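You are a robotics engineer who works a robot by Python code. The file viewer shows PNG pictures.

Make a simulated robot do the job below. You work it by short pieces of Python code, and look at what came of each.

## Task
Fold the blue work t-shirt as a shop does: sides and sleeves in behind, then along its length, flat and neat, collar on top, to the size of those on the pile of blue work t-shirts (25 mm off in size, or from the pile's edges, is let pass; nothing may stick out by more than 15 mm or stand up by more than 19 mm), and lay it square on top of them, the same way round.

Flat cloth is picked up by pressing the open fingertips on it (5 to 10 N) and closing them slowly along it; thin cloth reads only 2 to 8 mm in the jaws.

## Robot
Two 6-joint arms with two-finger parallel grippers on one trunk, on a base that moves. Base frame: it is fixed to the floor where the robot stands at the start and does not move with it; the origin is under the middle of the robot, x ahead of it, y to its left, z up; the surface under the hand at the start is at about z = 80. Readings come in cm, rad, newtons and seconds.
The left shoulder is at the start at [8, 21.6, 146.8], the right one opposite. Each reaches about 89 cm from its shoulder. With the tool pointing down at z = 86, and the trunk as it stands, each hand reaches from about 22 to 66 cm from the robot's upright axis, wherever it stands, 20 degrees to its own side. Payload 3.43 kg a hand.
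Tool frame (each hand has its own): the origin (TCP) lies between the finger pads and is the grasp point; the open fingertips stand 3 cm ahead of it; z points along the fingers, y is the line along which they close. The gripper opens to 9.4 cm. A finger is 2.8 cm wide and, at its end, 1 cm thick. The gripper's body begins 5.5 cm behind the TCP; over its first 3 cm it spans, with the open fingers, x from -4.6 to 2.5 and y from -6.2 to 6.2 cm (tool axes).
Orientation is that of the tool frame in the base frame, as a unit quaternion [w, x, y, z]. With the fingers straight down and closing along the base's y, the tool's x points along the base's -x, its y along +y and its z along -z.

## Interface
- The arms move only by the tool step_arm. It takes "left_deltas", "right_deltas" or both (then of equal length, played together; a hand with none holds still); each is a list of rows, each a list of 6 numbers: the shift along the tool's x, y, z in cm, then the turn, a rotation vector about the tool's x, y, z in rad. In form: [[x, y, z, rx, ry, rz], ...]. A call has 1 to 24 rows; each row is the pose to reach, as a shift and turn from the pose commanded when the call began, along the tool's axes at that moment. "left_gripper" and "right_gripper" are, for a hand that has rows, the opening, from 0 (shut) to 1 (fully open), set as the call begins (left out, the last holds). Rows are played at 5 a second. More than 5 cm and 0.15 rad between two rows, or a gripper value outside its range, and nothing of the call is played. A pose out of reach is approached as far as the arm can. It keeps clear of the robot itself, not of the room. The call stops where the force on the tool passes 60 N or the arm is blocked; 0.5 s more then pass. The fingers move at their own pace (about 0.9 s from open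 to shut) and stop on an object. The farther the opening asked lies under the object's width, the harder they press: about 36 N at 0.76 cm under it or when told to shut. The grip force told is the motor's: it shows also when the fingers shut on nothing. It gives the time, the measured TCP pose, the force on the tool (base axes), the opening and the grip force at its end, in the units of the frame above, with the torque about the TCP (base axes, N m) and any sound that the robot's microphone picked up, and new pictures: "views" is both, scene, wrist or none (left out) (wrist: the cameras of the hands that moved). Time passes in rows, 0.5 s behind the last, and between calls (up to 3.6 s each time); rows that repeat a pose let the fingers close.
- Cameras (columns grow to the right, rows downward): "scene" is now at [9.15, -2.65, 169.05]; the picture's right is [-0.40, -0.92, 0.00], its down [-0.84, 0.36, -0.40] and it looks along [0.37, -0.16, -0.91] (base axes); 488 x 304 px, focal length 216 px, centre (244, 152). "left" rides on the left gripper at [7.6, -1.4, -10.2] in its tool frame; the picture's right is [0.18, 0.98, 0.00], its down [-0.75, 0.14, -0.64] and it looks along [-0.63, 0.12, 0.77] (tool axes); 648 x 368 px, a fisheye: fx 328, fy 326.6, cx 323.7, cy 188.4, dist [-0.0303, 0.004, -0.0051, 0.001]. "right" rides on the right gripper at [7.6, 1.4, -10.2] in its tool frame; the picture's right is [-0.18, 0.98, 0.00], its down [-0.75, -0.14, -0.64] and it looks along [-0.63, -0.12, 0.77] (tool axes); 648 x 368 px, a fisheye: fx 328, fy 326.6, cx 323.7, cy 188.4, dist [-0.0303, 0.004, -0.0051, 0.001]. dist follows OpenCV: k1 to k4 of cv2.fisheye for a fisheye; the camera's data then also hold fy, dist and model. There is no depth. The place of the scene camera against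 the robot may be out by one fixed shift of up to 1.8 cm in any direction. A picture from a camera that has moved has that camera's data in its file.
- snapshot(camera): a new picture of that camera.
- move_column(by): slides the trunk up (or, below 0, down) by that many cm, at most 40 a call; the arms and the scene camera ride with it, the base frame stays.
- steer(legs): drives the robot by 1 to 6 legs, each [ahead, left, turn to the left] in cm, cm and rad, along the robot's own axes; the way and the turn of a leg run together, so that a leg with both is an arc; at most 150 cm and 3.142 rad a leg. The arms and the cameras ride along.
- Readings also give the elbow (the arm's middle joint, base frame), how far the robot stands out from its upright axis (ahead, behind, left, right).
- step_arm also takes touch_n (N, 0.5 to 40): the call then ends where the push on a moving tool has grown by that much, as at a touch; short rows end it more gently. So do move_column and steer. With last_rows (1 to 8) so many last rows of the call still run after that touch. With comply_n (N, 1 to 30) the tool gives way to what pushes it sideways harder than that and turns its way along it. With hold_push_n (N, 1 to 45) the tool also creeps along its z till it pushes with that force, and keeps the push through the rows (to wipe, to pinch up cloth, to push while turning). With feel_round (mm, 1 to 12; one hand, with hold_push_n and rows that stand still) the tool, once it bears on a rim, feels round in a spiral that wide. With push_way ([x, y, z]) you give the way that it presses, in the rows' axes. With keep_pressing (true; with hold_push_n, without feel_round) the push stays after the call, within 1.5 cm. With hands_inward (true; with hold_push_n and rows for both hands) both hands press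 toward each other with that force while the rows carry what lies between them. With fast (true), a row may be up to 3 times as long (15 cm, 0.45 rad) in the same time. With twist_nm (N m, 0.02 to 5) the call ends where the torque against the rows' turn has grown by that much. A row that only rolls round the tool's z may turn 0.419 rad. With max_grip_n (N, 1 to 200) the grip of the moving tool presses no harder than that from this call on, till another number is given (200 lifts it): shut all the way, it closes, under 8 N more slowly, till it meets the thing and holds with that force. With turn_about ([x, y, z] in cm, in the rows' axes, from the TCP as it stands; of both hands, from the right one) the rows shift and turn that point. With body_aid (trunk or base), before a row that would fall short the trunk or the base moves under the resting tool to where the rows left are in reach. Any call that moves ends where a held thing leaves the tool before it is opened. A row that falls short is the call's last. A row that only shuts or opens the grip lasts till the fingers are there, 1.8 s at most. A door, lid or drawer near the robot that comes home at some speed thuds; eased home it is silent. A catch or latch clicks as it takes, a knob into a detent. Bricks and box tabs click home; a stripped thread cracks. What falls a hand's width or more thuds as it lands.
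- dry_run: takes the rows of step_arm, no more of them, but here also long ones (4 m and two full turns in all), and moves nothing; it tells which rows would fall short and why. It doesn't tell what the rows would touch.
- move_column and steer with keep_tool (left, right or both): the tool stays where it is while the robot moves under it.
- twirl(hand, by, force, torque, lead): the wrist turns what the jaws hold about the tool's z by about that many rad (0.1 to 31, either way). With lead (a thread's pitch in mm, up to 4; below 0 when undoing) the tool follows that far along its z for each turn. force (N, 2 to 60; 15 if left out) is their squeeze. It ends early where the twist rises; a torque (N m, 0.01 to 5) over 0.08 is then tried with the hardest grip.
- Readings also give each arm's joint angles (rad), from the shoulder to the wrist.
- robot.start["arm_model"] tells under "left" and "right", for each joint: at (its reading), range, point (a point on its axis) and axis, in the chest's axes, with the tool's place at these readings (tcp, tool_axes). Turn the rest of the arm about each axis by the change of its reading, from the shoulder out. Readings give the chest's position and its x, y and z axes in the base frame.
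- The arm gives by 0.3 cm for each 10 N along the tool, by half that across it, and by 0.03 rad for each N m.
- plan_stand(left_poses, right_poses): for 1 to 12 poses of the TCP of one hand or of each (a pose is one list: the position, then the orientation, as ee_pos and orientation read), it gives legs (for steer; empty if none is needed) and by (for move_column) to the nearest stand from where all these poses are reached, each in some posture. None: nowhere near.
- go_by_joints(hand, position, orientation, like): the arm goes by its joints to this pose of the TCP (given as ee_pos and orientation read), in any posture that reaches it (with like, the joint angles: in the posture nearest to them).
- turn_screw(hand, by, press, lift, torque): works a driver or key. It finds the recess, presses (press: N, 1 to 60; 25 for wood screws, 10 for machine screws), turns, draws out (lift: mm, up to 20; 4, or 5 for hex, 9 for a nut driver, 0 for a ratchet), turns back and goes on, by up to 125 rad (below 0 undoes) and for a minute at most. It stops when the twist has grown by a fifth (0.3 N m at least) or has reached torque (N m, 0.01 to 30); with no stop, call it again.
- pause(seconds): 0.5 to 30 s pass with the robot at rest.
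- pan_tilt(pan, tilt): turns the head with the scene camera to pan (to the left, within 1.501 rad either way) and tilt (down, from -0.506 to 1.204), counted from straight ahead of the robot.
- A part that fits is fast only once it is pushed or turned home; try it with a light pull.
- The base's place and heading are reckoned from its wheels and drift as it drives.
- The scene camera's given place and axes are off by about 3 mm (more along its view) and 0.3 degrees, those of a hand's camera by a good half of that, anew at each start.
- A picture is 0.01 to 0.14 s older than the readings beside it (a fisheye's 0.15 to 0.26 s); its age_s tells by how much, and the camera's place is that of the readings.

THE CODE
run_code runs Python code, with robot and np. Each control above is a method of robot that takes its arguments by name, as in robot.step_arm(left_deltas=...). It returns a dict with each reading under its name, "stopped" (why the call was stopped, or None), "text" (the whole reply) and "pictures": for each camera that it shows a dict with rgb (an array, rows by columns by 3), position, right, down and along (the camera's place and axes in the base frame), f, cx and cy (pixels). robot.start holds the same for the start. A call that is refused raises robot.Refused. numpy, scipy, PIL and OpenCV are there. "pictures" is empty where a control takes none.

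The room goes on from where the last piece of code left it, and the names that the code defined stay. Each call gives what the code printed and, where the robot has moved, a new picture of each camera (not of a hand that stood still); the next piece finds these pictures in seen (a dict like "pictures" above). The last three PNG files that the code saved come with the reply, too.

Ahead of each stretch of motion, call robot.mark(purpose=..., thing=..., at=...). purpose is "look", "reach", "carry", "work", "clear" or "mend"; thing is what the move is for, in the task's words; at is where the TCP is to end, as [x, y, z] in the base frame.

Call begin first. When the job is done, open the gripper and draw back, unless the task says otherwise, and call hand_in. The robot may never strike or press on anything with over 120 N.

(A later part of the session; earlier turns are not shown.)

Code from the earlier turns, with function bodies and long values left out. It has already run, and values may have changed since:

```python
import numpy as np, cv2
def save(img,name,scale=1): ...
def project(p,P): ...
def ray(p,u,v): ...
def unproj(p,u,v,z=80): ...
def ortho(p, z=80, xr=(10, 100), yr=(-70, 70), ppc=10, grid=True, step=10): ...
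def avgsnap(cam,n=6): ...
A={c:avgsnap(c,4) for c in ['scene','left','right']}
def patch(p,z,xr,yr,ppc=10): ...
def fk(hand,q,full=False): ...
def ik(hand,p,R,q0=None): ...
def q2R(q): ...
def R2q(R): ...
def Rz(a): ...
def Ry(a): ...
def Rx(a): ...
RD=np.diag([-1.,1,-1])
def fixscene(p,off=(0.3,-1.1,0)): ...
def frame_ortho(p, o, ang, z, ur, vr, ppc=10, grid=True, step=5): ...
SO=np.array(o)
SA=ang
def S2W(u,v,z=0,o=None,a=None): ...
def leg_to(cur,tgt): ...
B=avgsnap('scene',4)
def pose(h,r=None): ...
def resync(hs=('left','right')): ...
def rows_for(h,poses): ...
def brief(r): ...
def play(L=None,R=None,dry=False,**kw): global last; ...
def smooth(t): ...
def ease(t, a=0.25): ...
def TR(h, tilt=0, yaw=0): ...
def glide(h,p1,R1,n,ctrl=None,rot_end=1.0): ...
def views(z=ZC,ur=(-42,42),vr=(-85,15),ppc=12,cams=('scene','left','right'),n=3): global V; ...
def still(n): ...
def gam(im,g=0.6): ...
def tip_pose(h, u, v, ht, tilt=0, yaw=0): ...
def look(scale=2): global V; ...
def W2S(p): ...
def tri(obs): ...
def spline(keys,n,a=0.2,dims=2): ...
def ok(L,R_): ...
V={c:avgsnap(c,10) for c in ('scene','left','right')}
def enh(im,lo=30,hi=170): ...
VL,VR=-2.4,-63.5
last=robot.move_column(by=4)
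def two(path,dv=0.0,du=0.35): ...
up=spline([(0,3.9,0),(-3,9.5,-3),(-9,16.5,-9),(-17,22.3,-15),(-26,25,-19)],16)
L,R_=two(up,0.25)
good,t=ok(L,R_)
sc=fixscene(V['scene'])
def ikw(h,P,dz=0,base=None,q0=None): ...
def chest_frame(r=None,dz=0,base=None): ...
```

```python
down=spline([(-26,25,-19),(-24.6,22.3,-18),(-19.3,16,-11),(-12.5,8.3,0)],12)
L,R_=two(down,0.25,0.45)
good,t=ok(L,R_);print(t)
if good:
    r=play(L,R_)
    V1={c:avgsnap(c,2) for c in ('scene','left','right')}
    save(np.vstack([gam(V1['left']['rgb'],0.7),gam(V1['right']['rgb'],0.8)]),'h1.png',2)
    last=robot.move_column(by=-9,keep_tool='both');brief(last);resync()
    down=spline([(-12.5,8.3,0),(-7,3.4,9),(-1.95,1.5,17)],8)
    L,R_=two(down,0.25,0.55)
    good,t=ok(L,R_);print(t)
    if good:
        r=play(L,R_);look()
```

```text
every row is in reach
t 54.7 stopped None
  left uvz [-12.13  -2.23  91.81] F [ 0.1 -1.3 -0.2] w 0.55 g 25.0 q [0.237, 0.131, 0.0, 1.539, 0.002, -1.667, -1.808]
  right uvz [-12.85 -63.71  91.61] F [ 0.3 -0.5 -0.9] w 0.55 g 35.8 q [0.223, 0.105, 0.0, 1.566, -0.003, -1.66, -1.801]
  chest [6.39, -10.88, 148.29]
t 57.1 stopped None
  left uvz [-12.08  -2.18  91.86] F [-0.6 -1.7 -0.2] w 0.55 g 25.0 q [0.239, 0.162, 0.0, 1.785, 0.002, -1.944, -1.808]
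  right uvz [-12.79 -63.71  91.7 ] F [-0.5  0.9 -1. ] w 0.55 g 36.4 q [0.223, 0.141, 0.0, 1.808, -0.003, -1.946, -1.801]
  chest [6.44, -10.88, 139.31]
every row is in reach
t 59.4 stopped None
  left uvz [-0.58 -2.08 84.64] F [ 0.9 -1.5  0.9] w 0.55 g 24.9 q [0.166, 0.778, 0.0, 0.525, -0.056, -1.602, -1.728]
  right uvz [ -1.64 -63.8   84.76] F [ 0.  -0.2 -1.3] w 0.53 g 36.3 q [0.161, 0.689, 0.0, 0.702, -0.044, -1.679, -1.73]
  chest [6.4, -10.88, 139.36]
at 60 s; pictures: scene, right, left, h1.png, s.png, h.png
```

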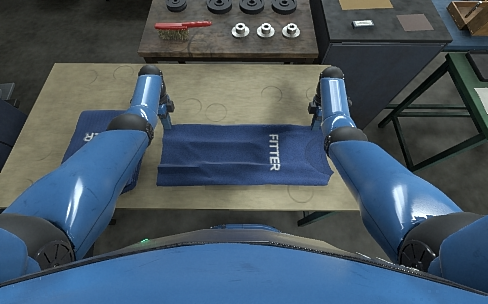

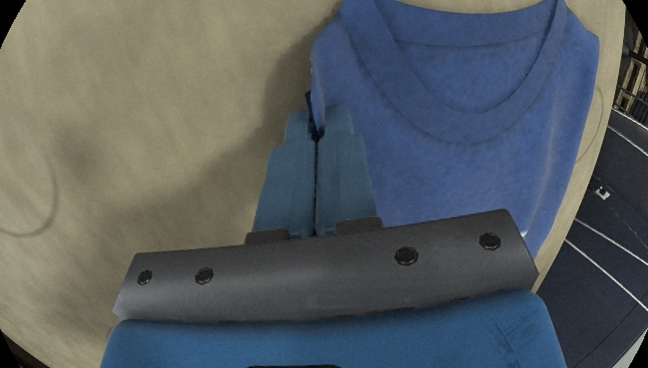

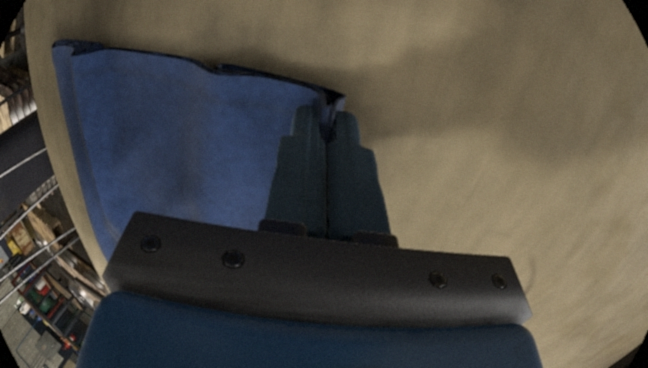

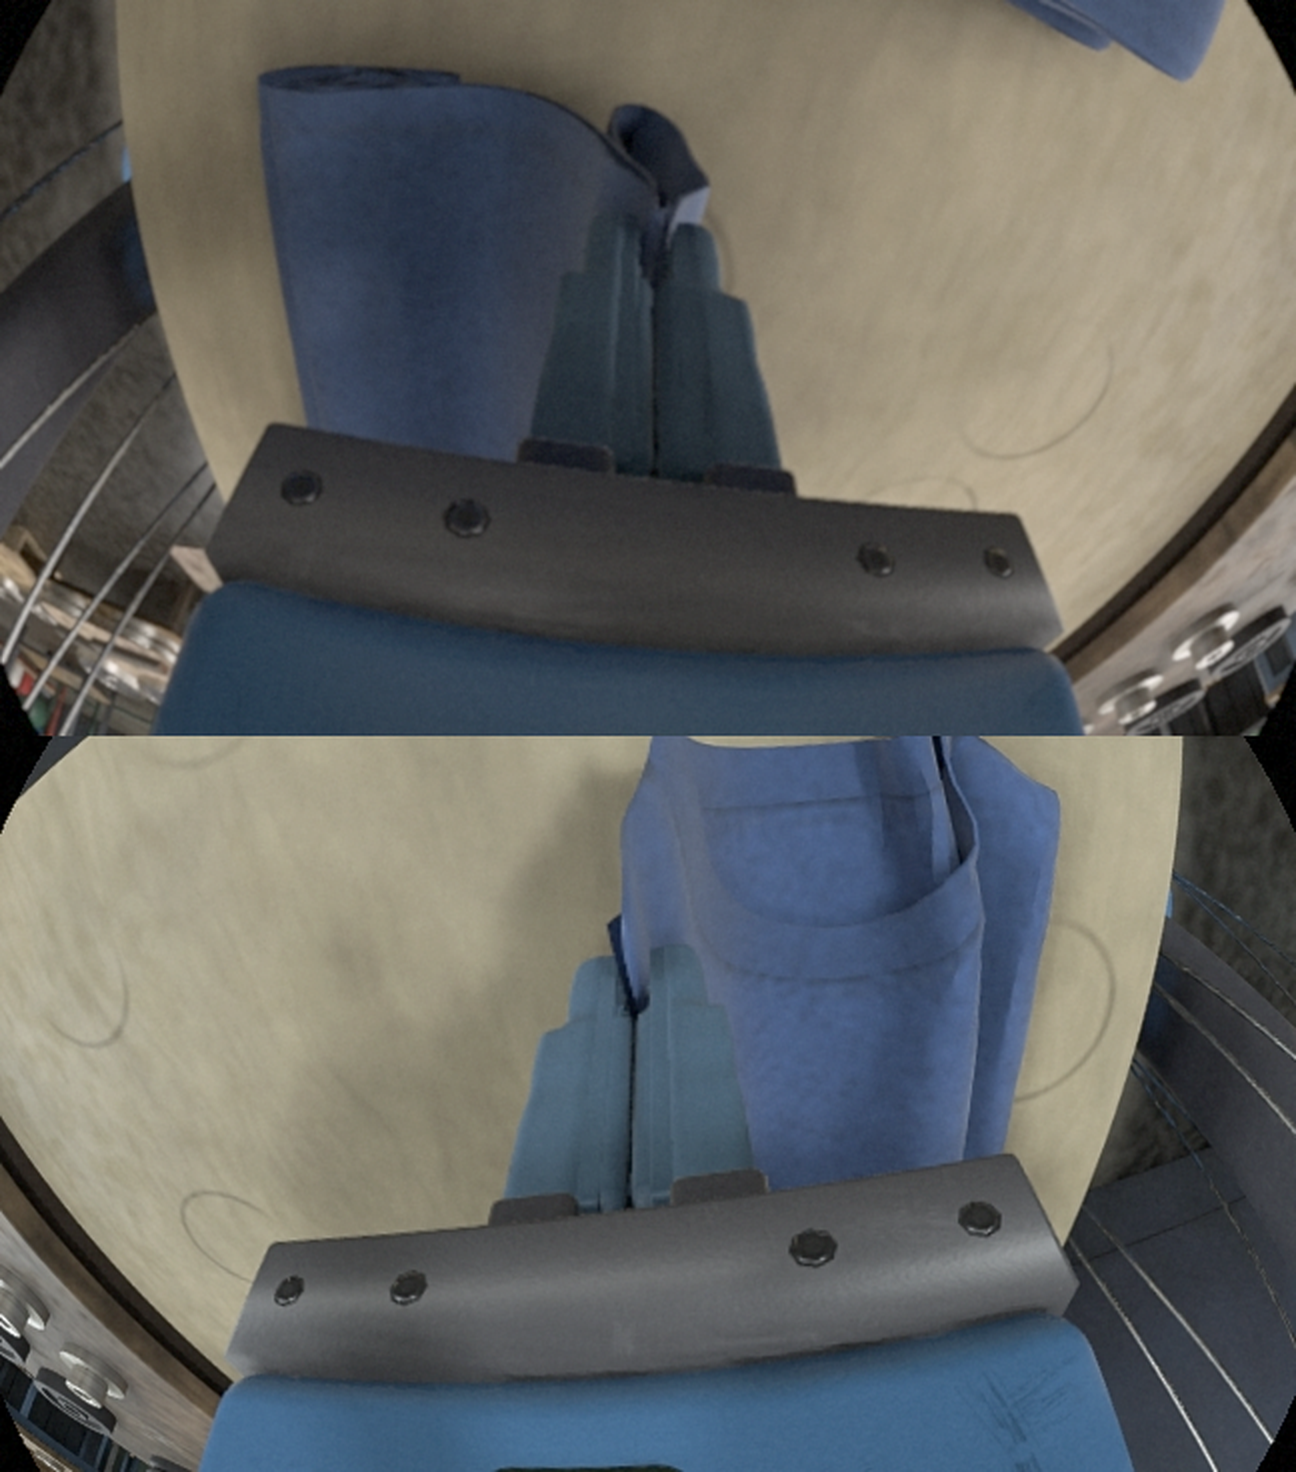

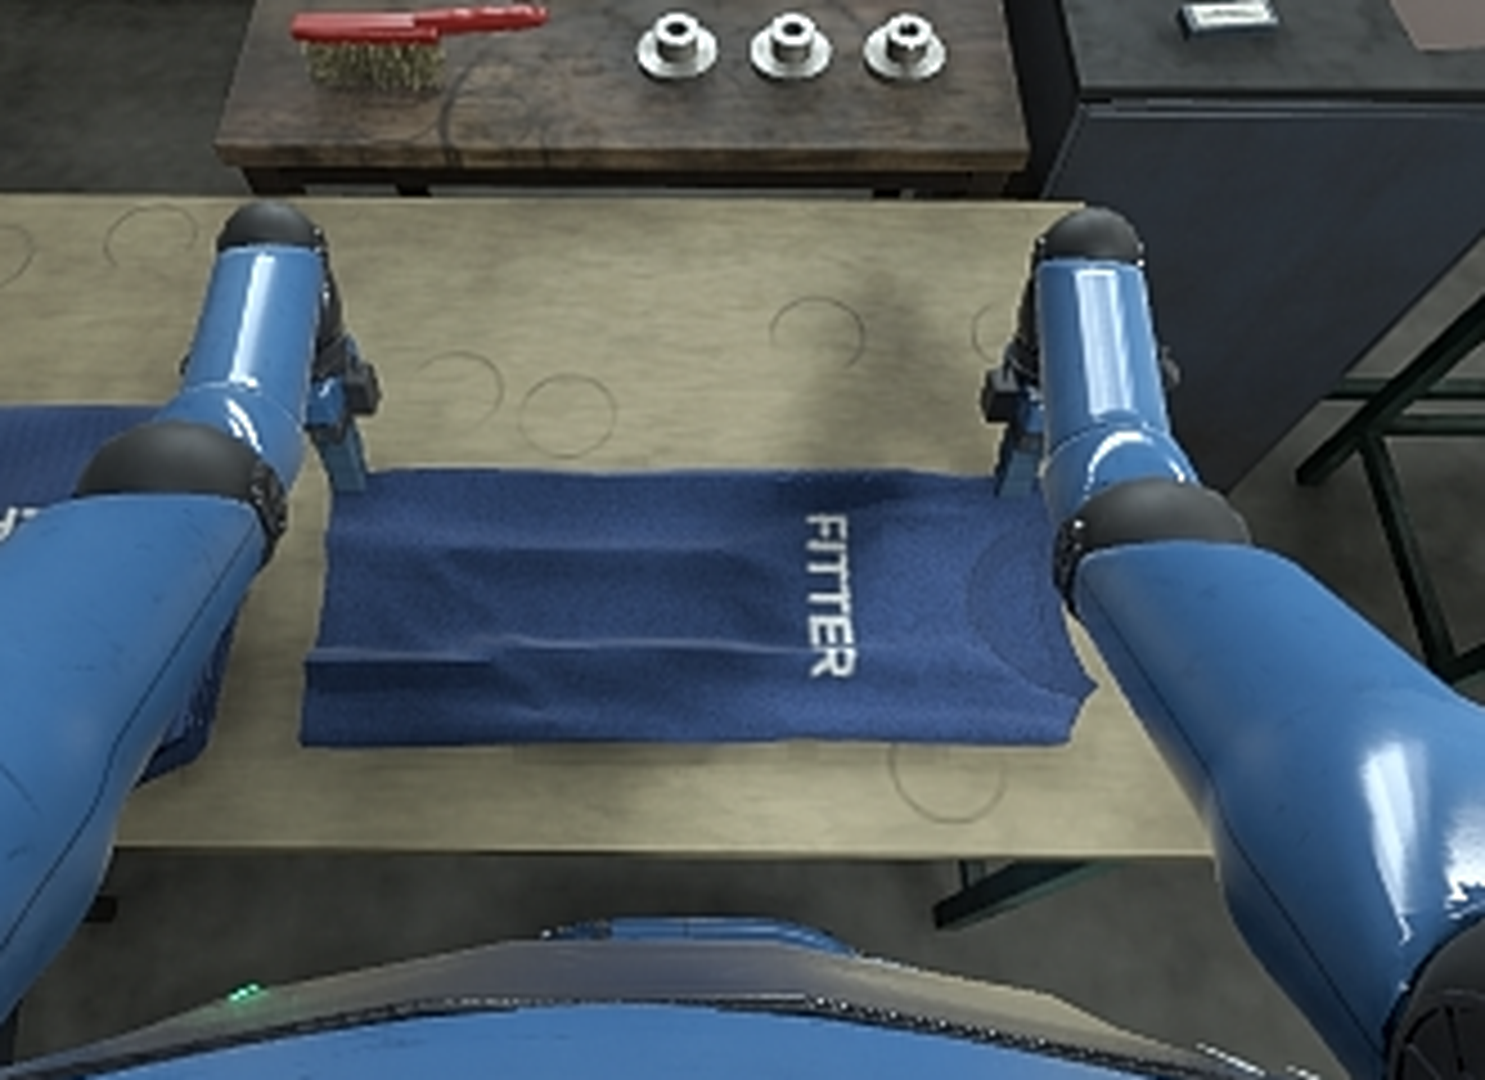

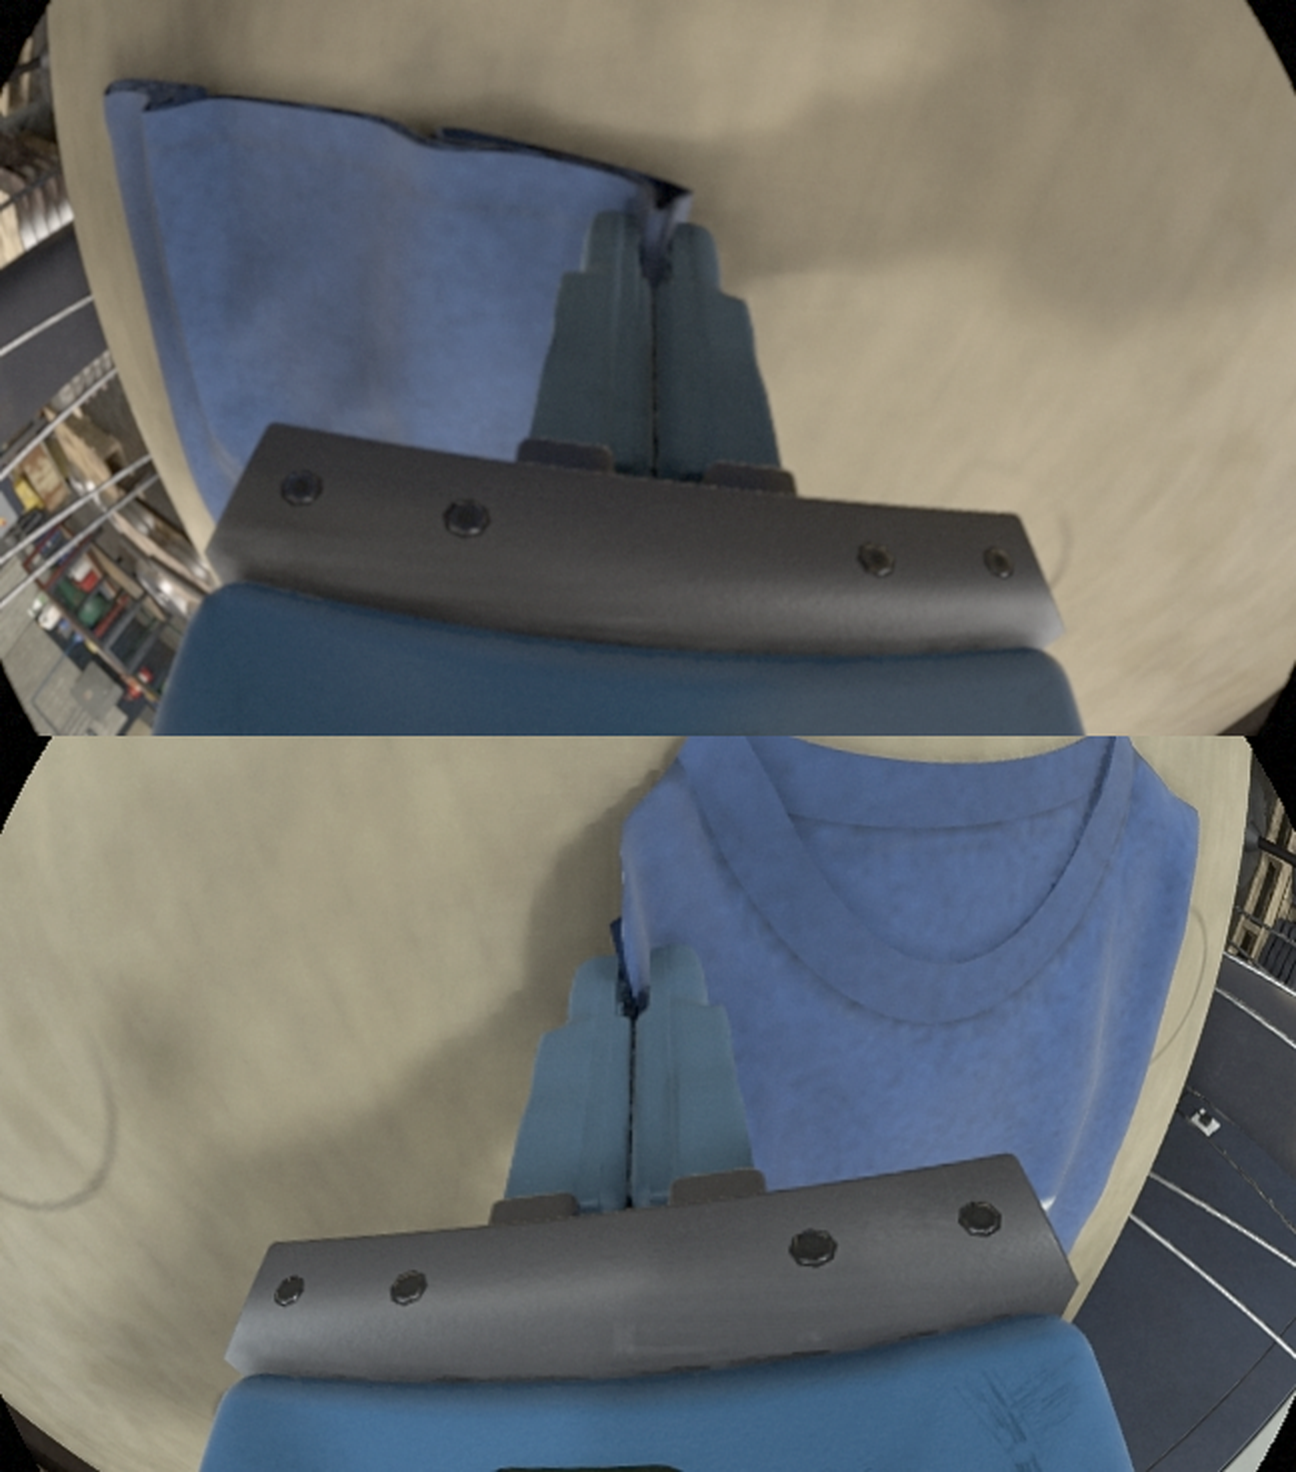

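```python
V={c:avgsnap(c,6) for c in ('scene','left','right')}
save(gam(frame_ortho(fixscene(V['scene']),SO,SA,81.2,(-35,10),(-75,5),18),0.8),'a.png')
save(np.hstack([gam(frame_ortho(V['left'],SO,SA,81,(-35,7),(-25,5),22),0.7),gam(frame_ortho(V['right'],SO,SA,81.2,(-35,7),(-72,-42),22),0.8)]),'b.png')
save(gam(V['left']['rgb'],0.6)[20:150,40:370],'c.png',4.5)
```

```text
at 60 s; pictures: a.png, b.png, c.png
```

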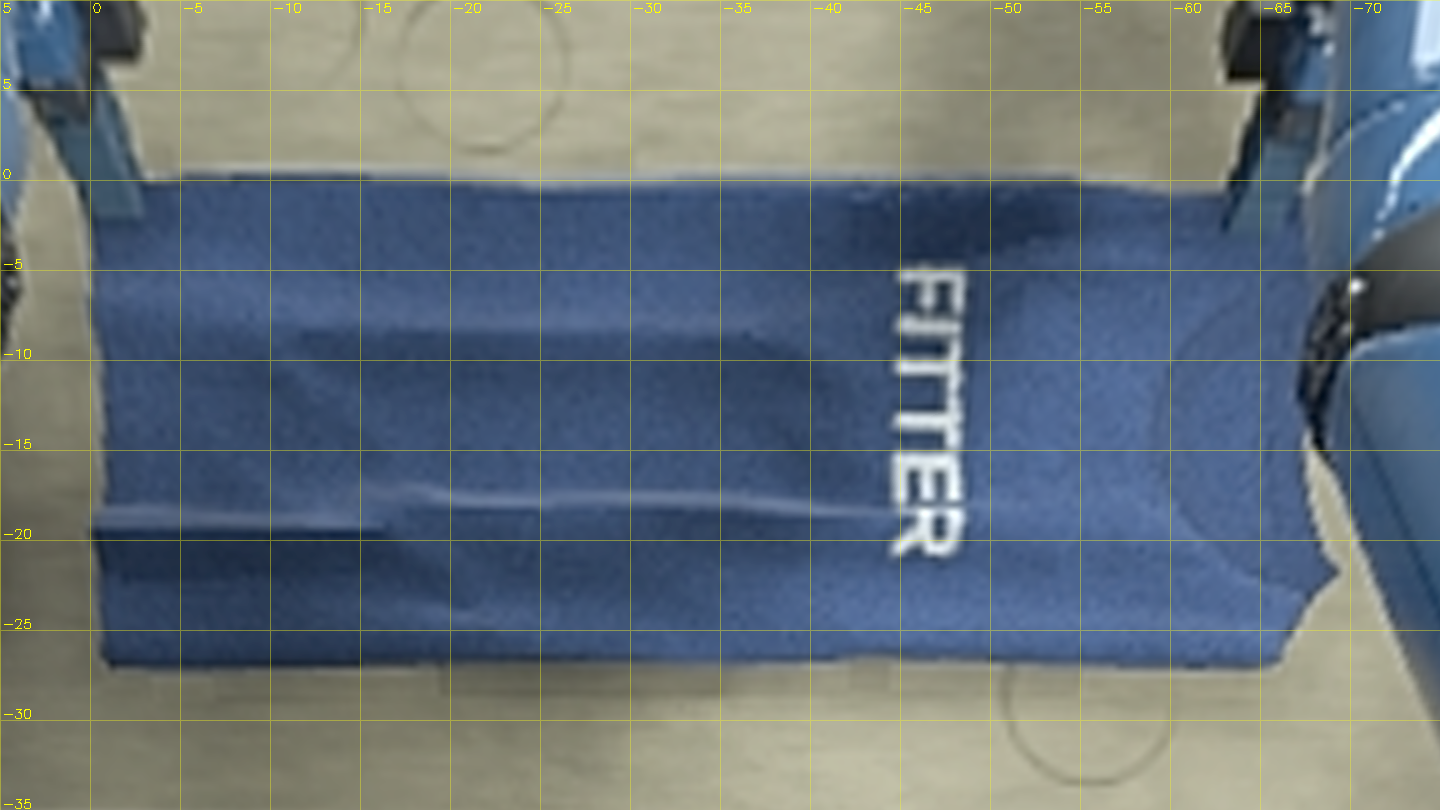

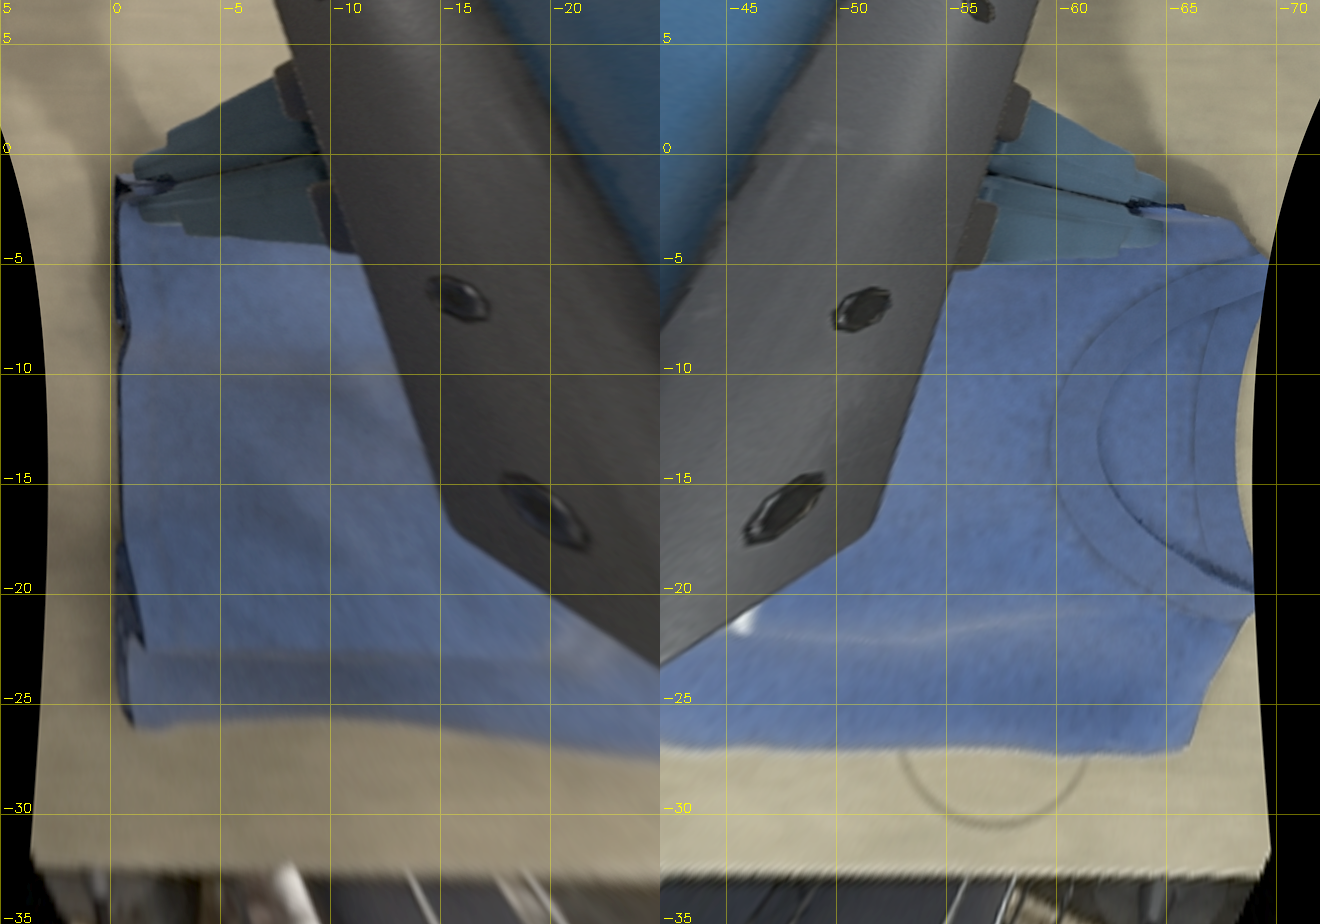

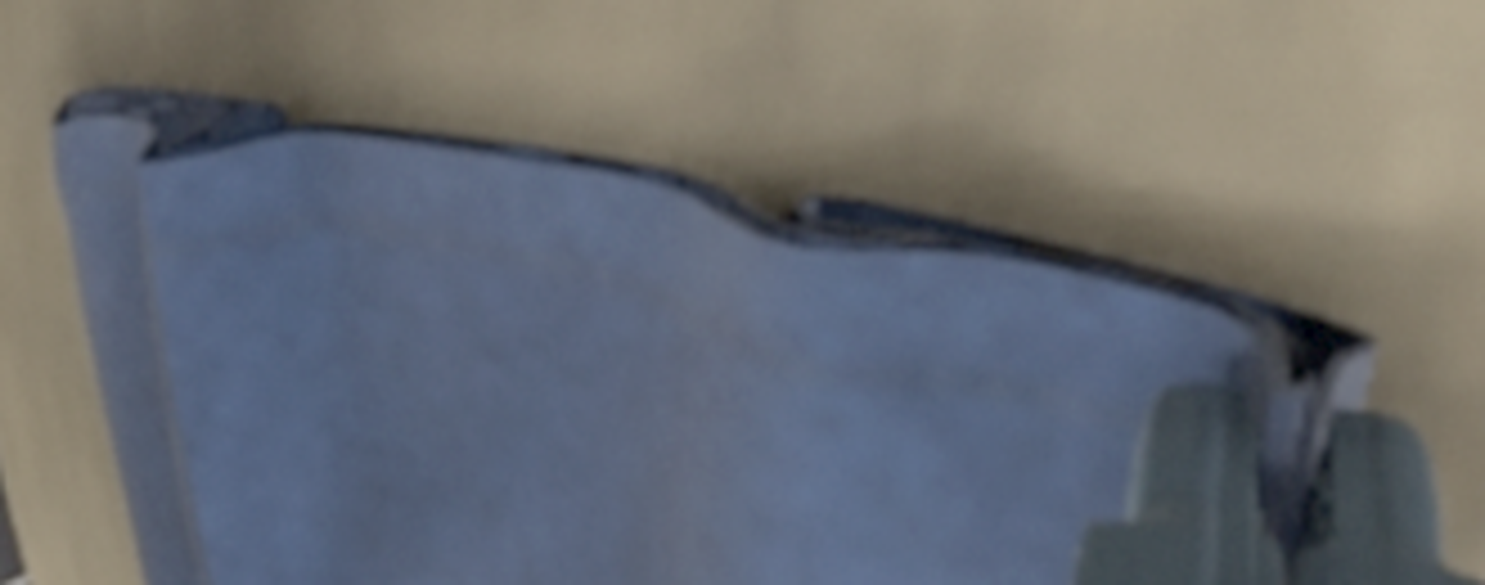

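```python
path=spline([(-1.95,1.5,17),(-0.8,1.35,15),(0.35,1.2,12)],5)
L,R_=two(path,0.3,0.45)
good,t=ok(L,R_);print(t)
if good:
    r=play(L,R_)
    V={c:avgsnap(c,6) for c in ('scene','left','right')}
    save(gam(frame_ortho(fixscene(V['scene']),SO,SA,81.2,(-35,10),(-75,5),18),0.8),'a.png')
    save(gam(V['left']['rgb'],0.6)[20:150,40:370],'c.png',4.5)
```

```text
every row is in reach
t 61.7 stopped None
  left uvz [ 1.43 -2.01 84.4 ] F [ 1.  -2.3 -0.1] w 0.55 g 24.4 q [0.168, 0.801, 0.0, 0.49, -0.037, -1.506, -1.73]
  right uvz [  0.49 -63.78  84.47] F [0.7 0.6 0.8] w 0.53 g 35.9 q [0.157, 0.716, 0.0, 0.658, -0.033, -1.58, -1.723]
  chest [6.43, -10.88, 139.37]
at 62 s; pictures: scene, right, left, a.png, c.png
```

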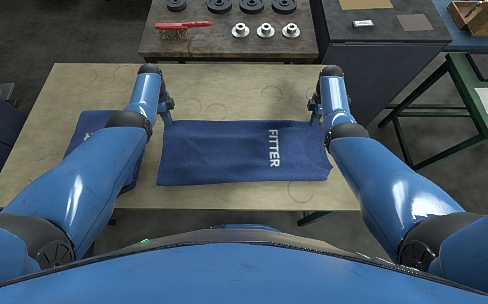

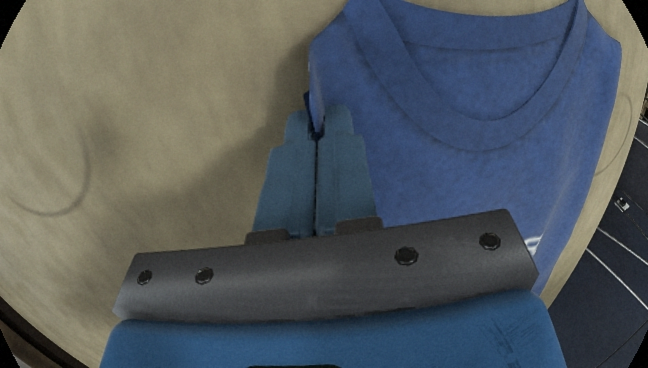

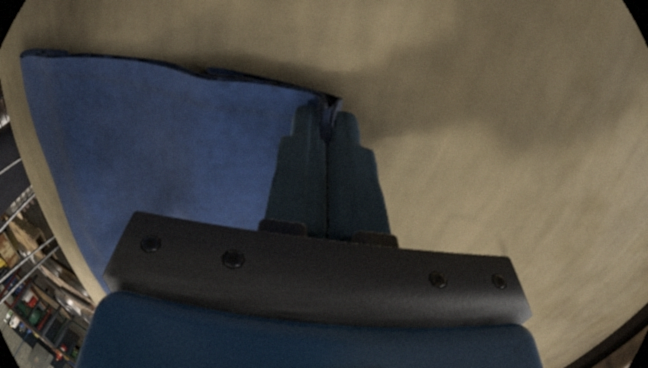

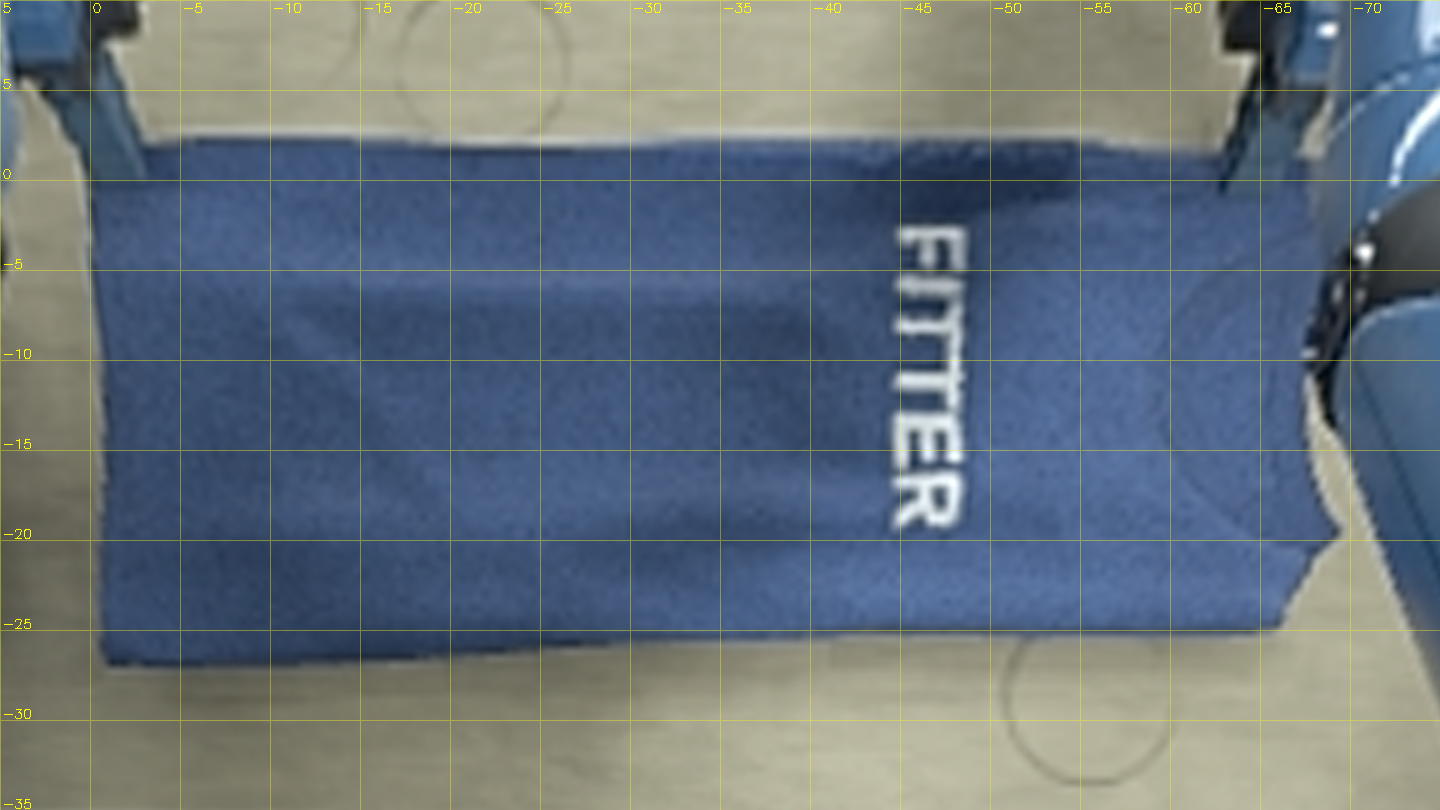

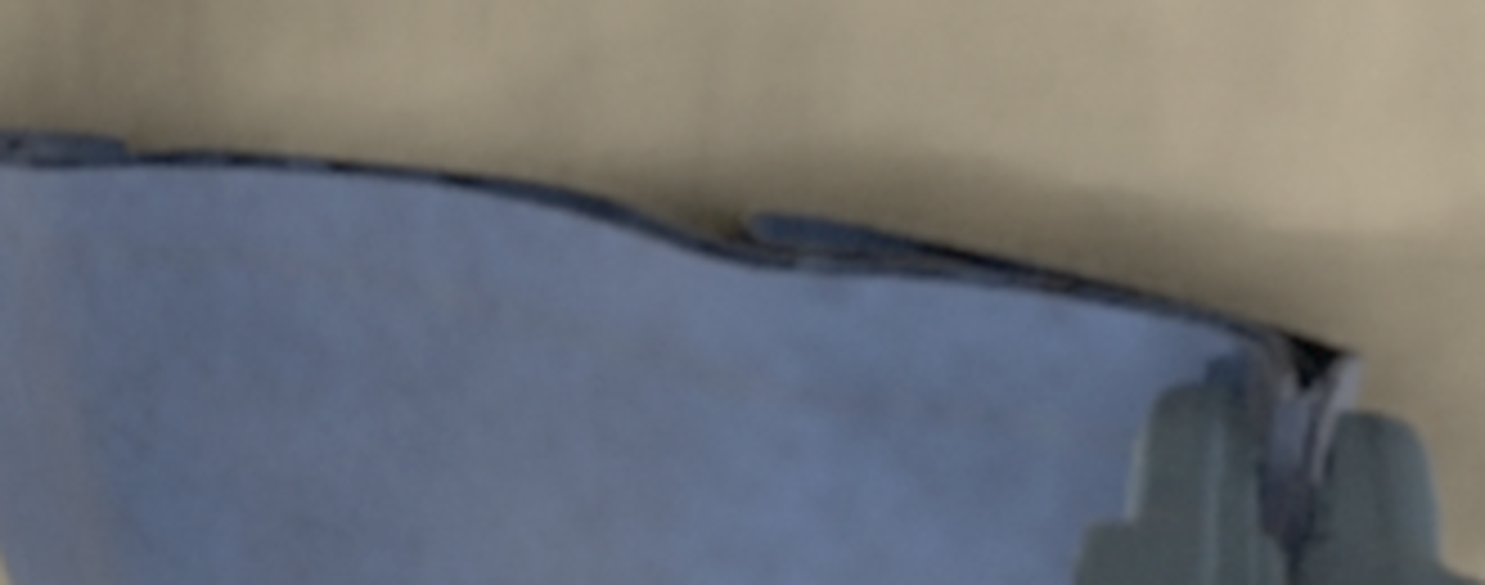

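```python
V={c:avgsnap(c,16) for c in ('left','right')}
def zoomjaw(h,x0,box,sc_=10,g=0.5):
    p=V[h];im=gam(p['rgb'],g)[box[1]:box[3],box[0]:box[2]]
    im=cv2.resize(im,None,fx=sc_,fy=sc_,interpolation=cv2.INTER_CUBIC)
    P,R=pose(h)
    for a in range(0,5):
        u,v=project(p,P+R@np.array([x0,0.9,3-a]))
        c=(int((u-box[0]+.5)*sc_),int((v-box[1]+.5)*sc_));cv2.circle(im,c,3,(255,255,0),-1);cv2.putText(im,str(a),(c[0]+5,c[1]),0,0.6,(255,255,0),1)
    return im
save(np.hstack([zoomjaw('left',1.7,(295,80,365,160)),zoomjaw('right',2.4,(280,70,350,150),g=0.8)]),'a.png')
save(gam(V['left']['rgb'],0.55)[35:85,10:130],'b.png',12)
for nm,px in [('near flap end',(67.5,52)),('far flap end',(207.8,70)),('near fold',(21,53))]:
    print(nm,[np.round(W2S(unproj(V['left'],*px,z)),1) for z in (80.2,80.5,81.0)])
print('table edge',[np.round(W2S(unproj(V['left'],20,150,z)),1) for z in (80.0,80.3)])
```

```text
near flap end [array([-18.7,  -0.8,  80.2]), array([-18.2,  -0.6,  80.5]), array([-17.5,  -0.4,  81. ])]
far flap end [array([-6. , -0.7, 80.2]), array([-5.8, -0.6, 80.5]), array([-5.5, -0.4, 81. ])]
near fold [array([-27.2,  -1.1,  80.2]), array([-26.6,  -0.9,  80.5]), array([-25.6,  -0.7,  81. ])]
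table edge [array([-34.5, -13.7,  80. ]), array([-33.7, -13.3,  80.3])]
at 62 s; pictures: a.png, b.png
```

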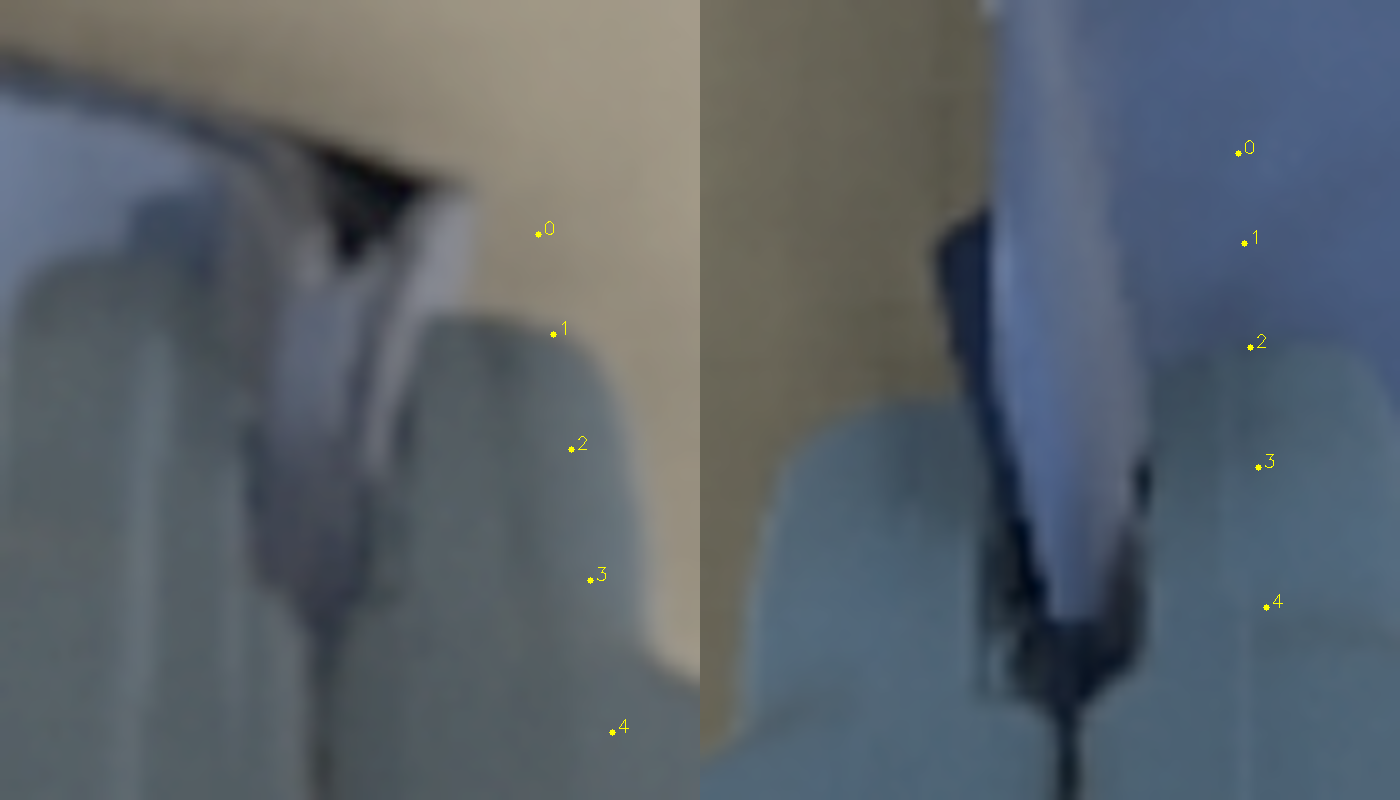

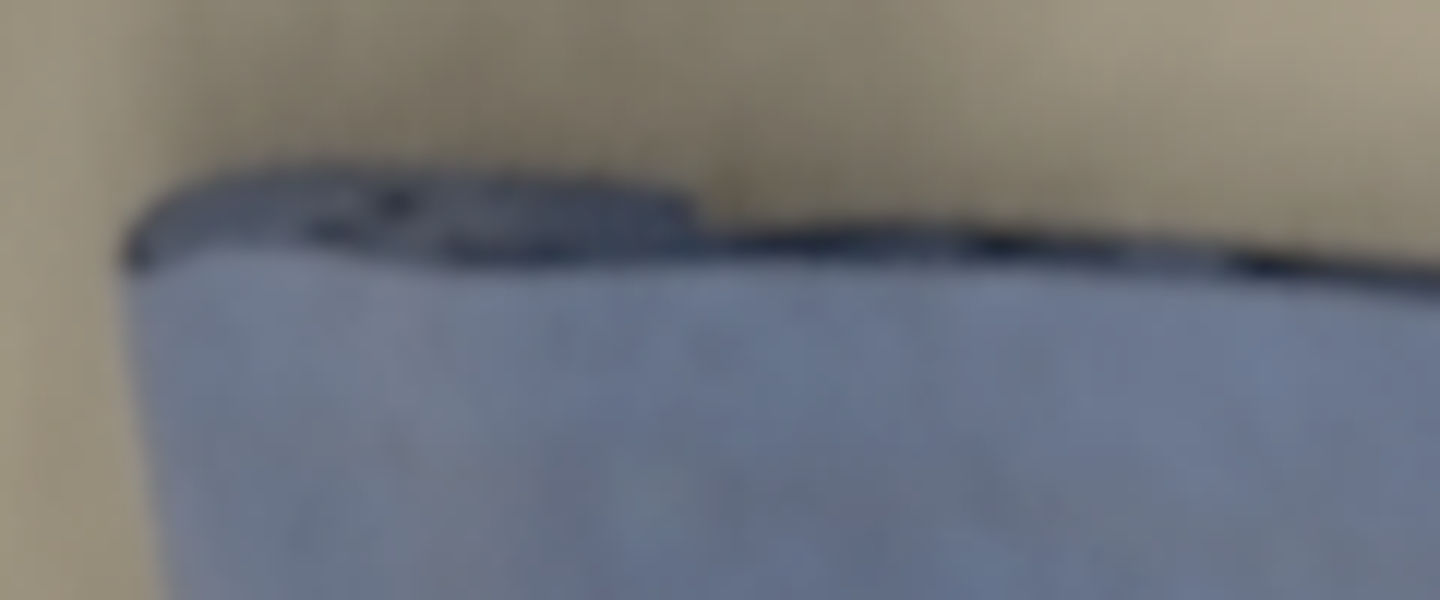

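```python
rel=[(0.45,1.25,12),(0.85,1.3,11),(1.6,1.3,8),(2.6,1.3,5),(3.8,1.3,2),(5.0,1.4,-2),(6.0,1.8,-5),(6.4,3,-6),(6.0,5,-6),(4.8,7.5,-6),(2.8,10,-6),(0.5,11.5,-6)]
L,R_=two(rel,0.3,0.45)
good,t=ok(L,R_);print(t)
if good:
    robot.mark(purpose='clear',thing='blue work t-shirt, far fold',at=[float(x) for x in L[-1][0]])
    r=play(L,R_,left_gripper=0.3,right_gripper=0.3)
    V={c:avgsnap(c,6) for c in ('scene','left','right')}
    save(gam(frame_ortho(fixscene(V['scene']),SO,SA,81.2,(-35,10),(-75,5),18),0.8),'a.png')
    save(np.hstack([gam(frame_ortho(V['left'],SO,SA,81,(-35,10),(-25,5),22),0.7),gam(frame_ortho(V['right'],SO,SA,81.2,(-35,10),(-72,-42),22),0.8)]),'b.png')
```

```text
every row is in reach
t 64.7 stopped None
  left uvz [ 0.62 -2.04 94.69] F [ 1.1 -0.2  1.5] w 2.85 g 0.0 q [0.19, 0.464, 0.0, 1.429, 0.014, -1.792, -1.754]
  right uvz [ -0.23 -63.8   94.81] F [ 0.1  0.4 -2.2] w 2.83 g 0.0 q [0.18, 0.436, 0.0, 1.475, 0.019, -1.808, -1.745]
  chest [6.51, -10.89, 139.37]
at 65 s; pictures: scene, right, left, a.png, b.png
```

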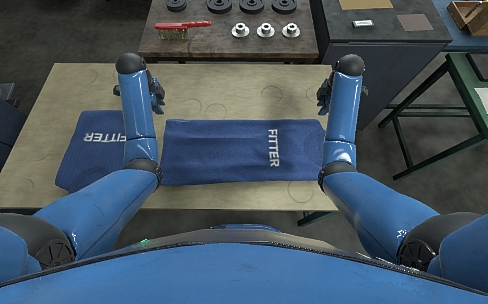

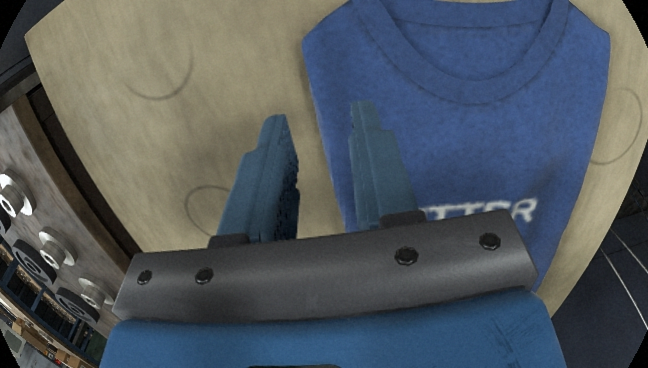

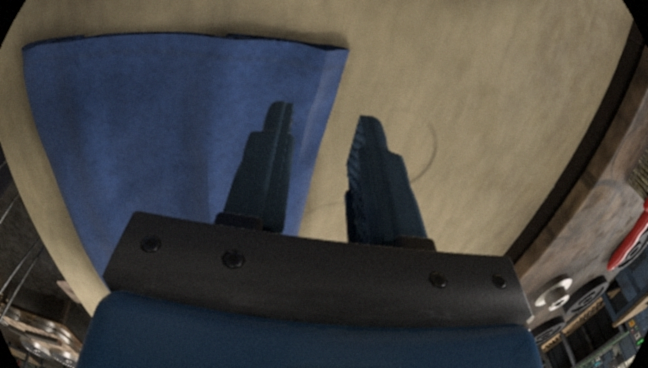

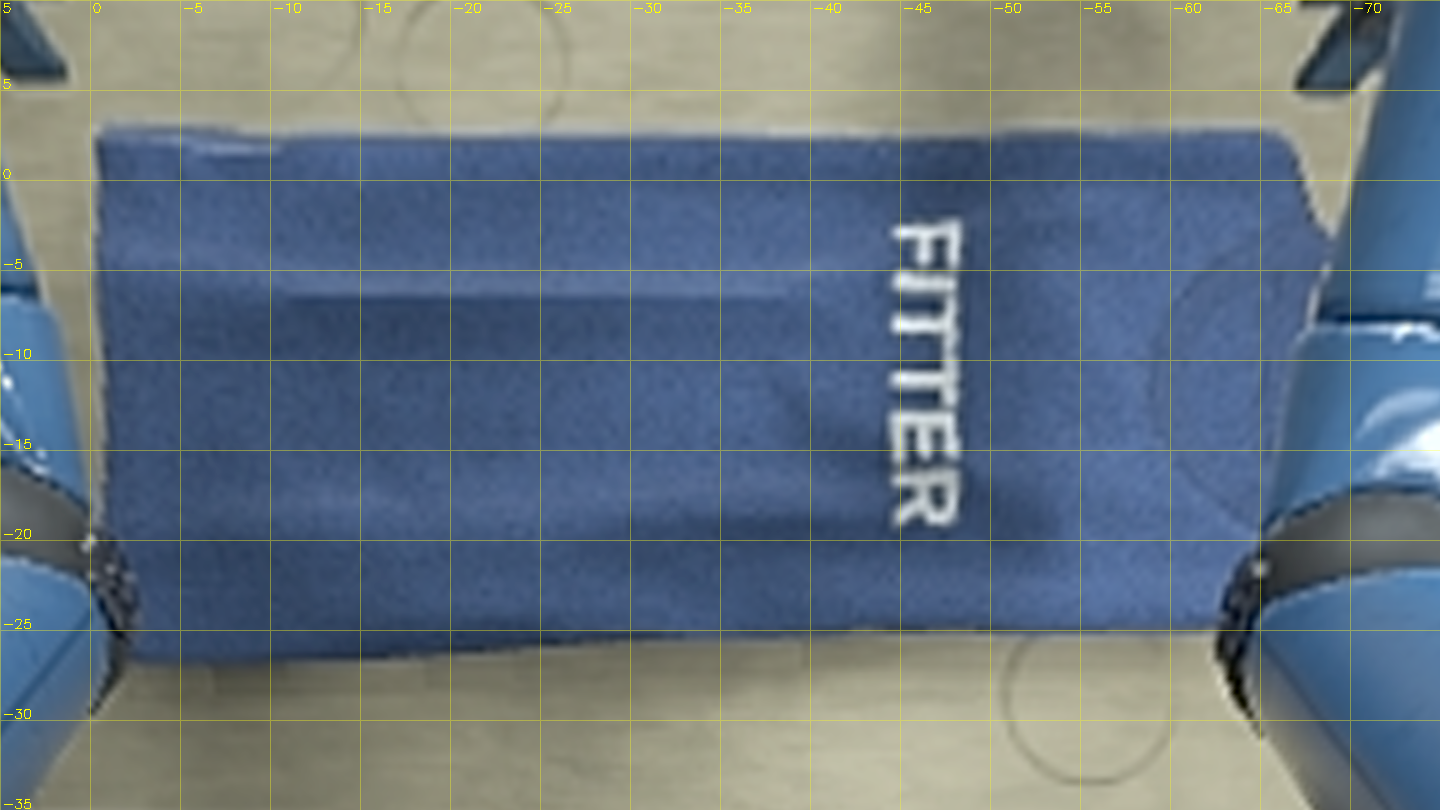

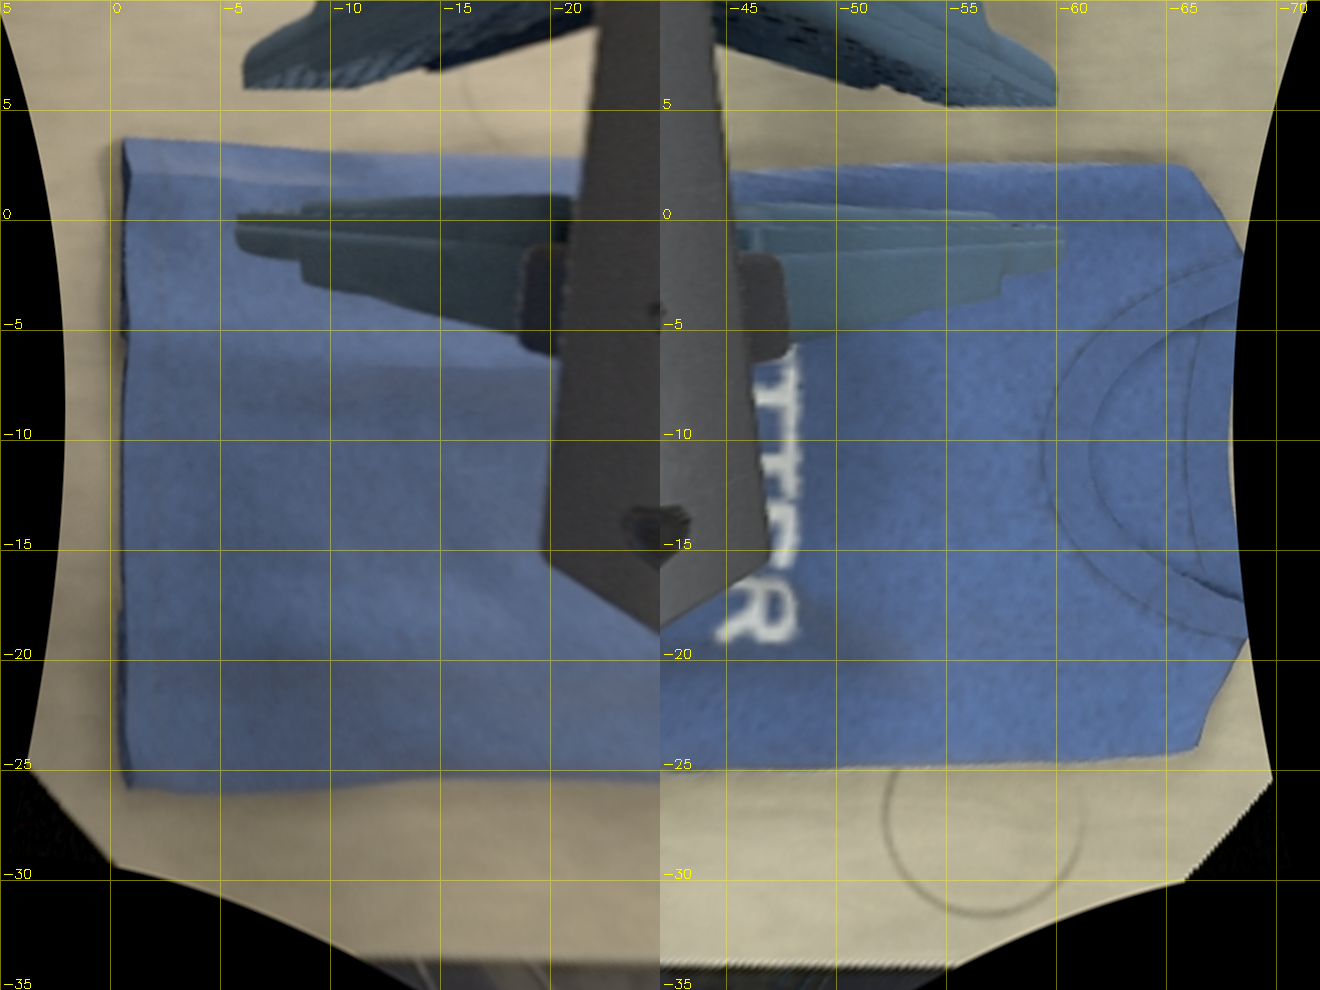

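```python
for tilt in (0,-15,-30,-45):
    o_=[]
    for d in (25,30,35,40,45,50,55,60,65):
        zmax=None
        for z in np.arange(140,85,-1.):
            q,e=ik('left',np.array([8+d,21.6,z-150.8]),Ry(np.radians(tilt))@RD,[0,.4,0,1.4,0,-1.8,0])
            if e<0.05: zmax=z;break
        o_.append((d,zmax))
    print(tilt,[(a,None if b is None else int(b)) for a,b in o_])
save(np.hstack([gam(frame_ortho(fixscene(p),SO,SA,84.3,(-38,12),(0,45),15),0.8) for p in (A['scene'],B)]),'a.png')
save(np.hstack([gam(frame_ortho(A['left'],SO,SA,84.3,(-38,12),(0,45),15),0.8),gam(frame_ortho(fixscene(V['scene']),SO,SA,84.3,(-38,12),(0,45),15),0.8)]),'b.png')
```

```text
0 [(25, 104), (30, 104), (35, 104), (40, 105), (45, 107), (50, 109), (55, 113), (60, 119), (65, 129)]
-15 [(25, 112), (30, 112), (35, 112), (40, 113), (45, 114), (50, 117), (55, 120), (60, 125), (65, 133)]
-30 [(25, 110), (30, 115), (35, 120), (40, 121), (45, 123), (50, 125), (55, 129), (60, 134), (65, 140)]
-45 [(25, 111), (30, 114), (35, 119), (40, 128), (45, 132), (50, 135), (55, 139), (60, 140), (65, 140)]
at 65 s; pictures: a.png, b.png
```

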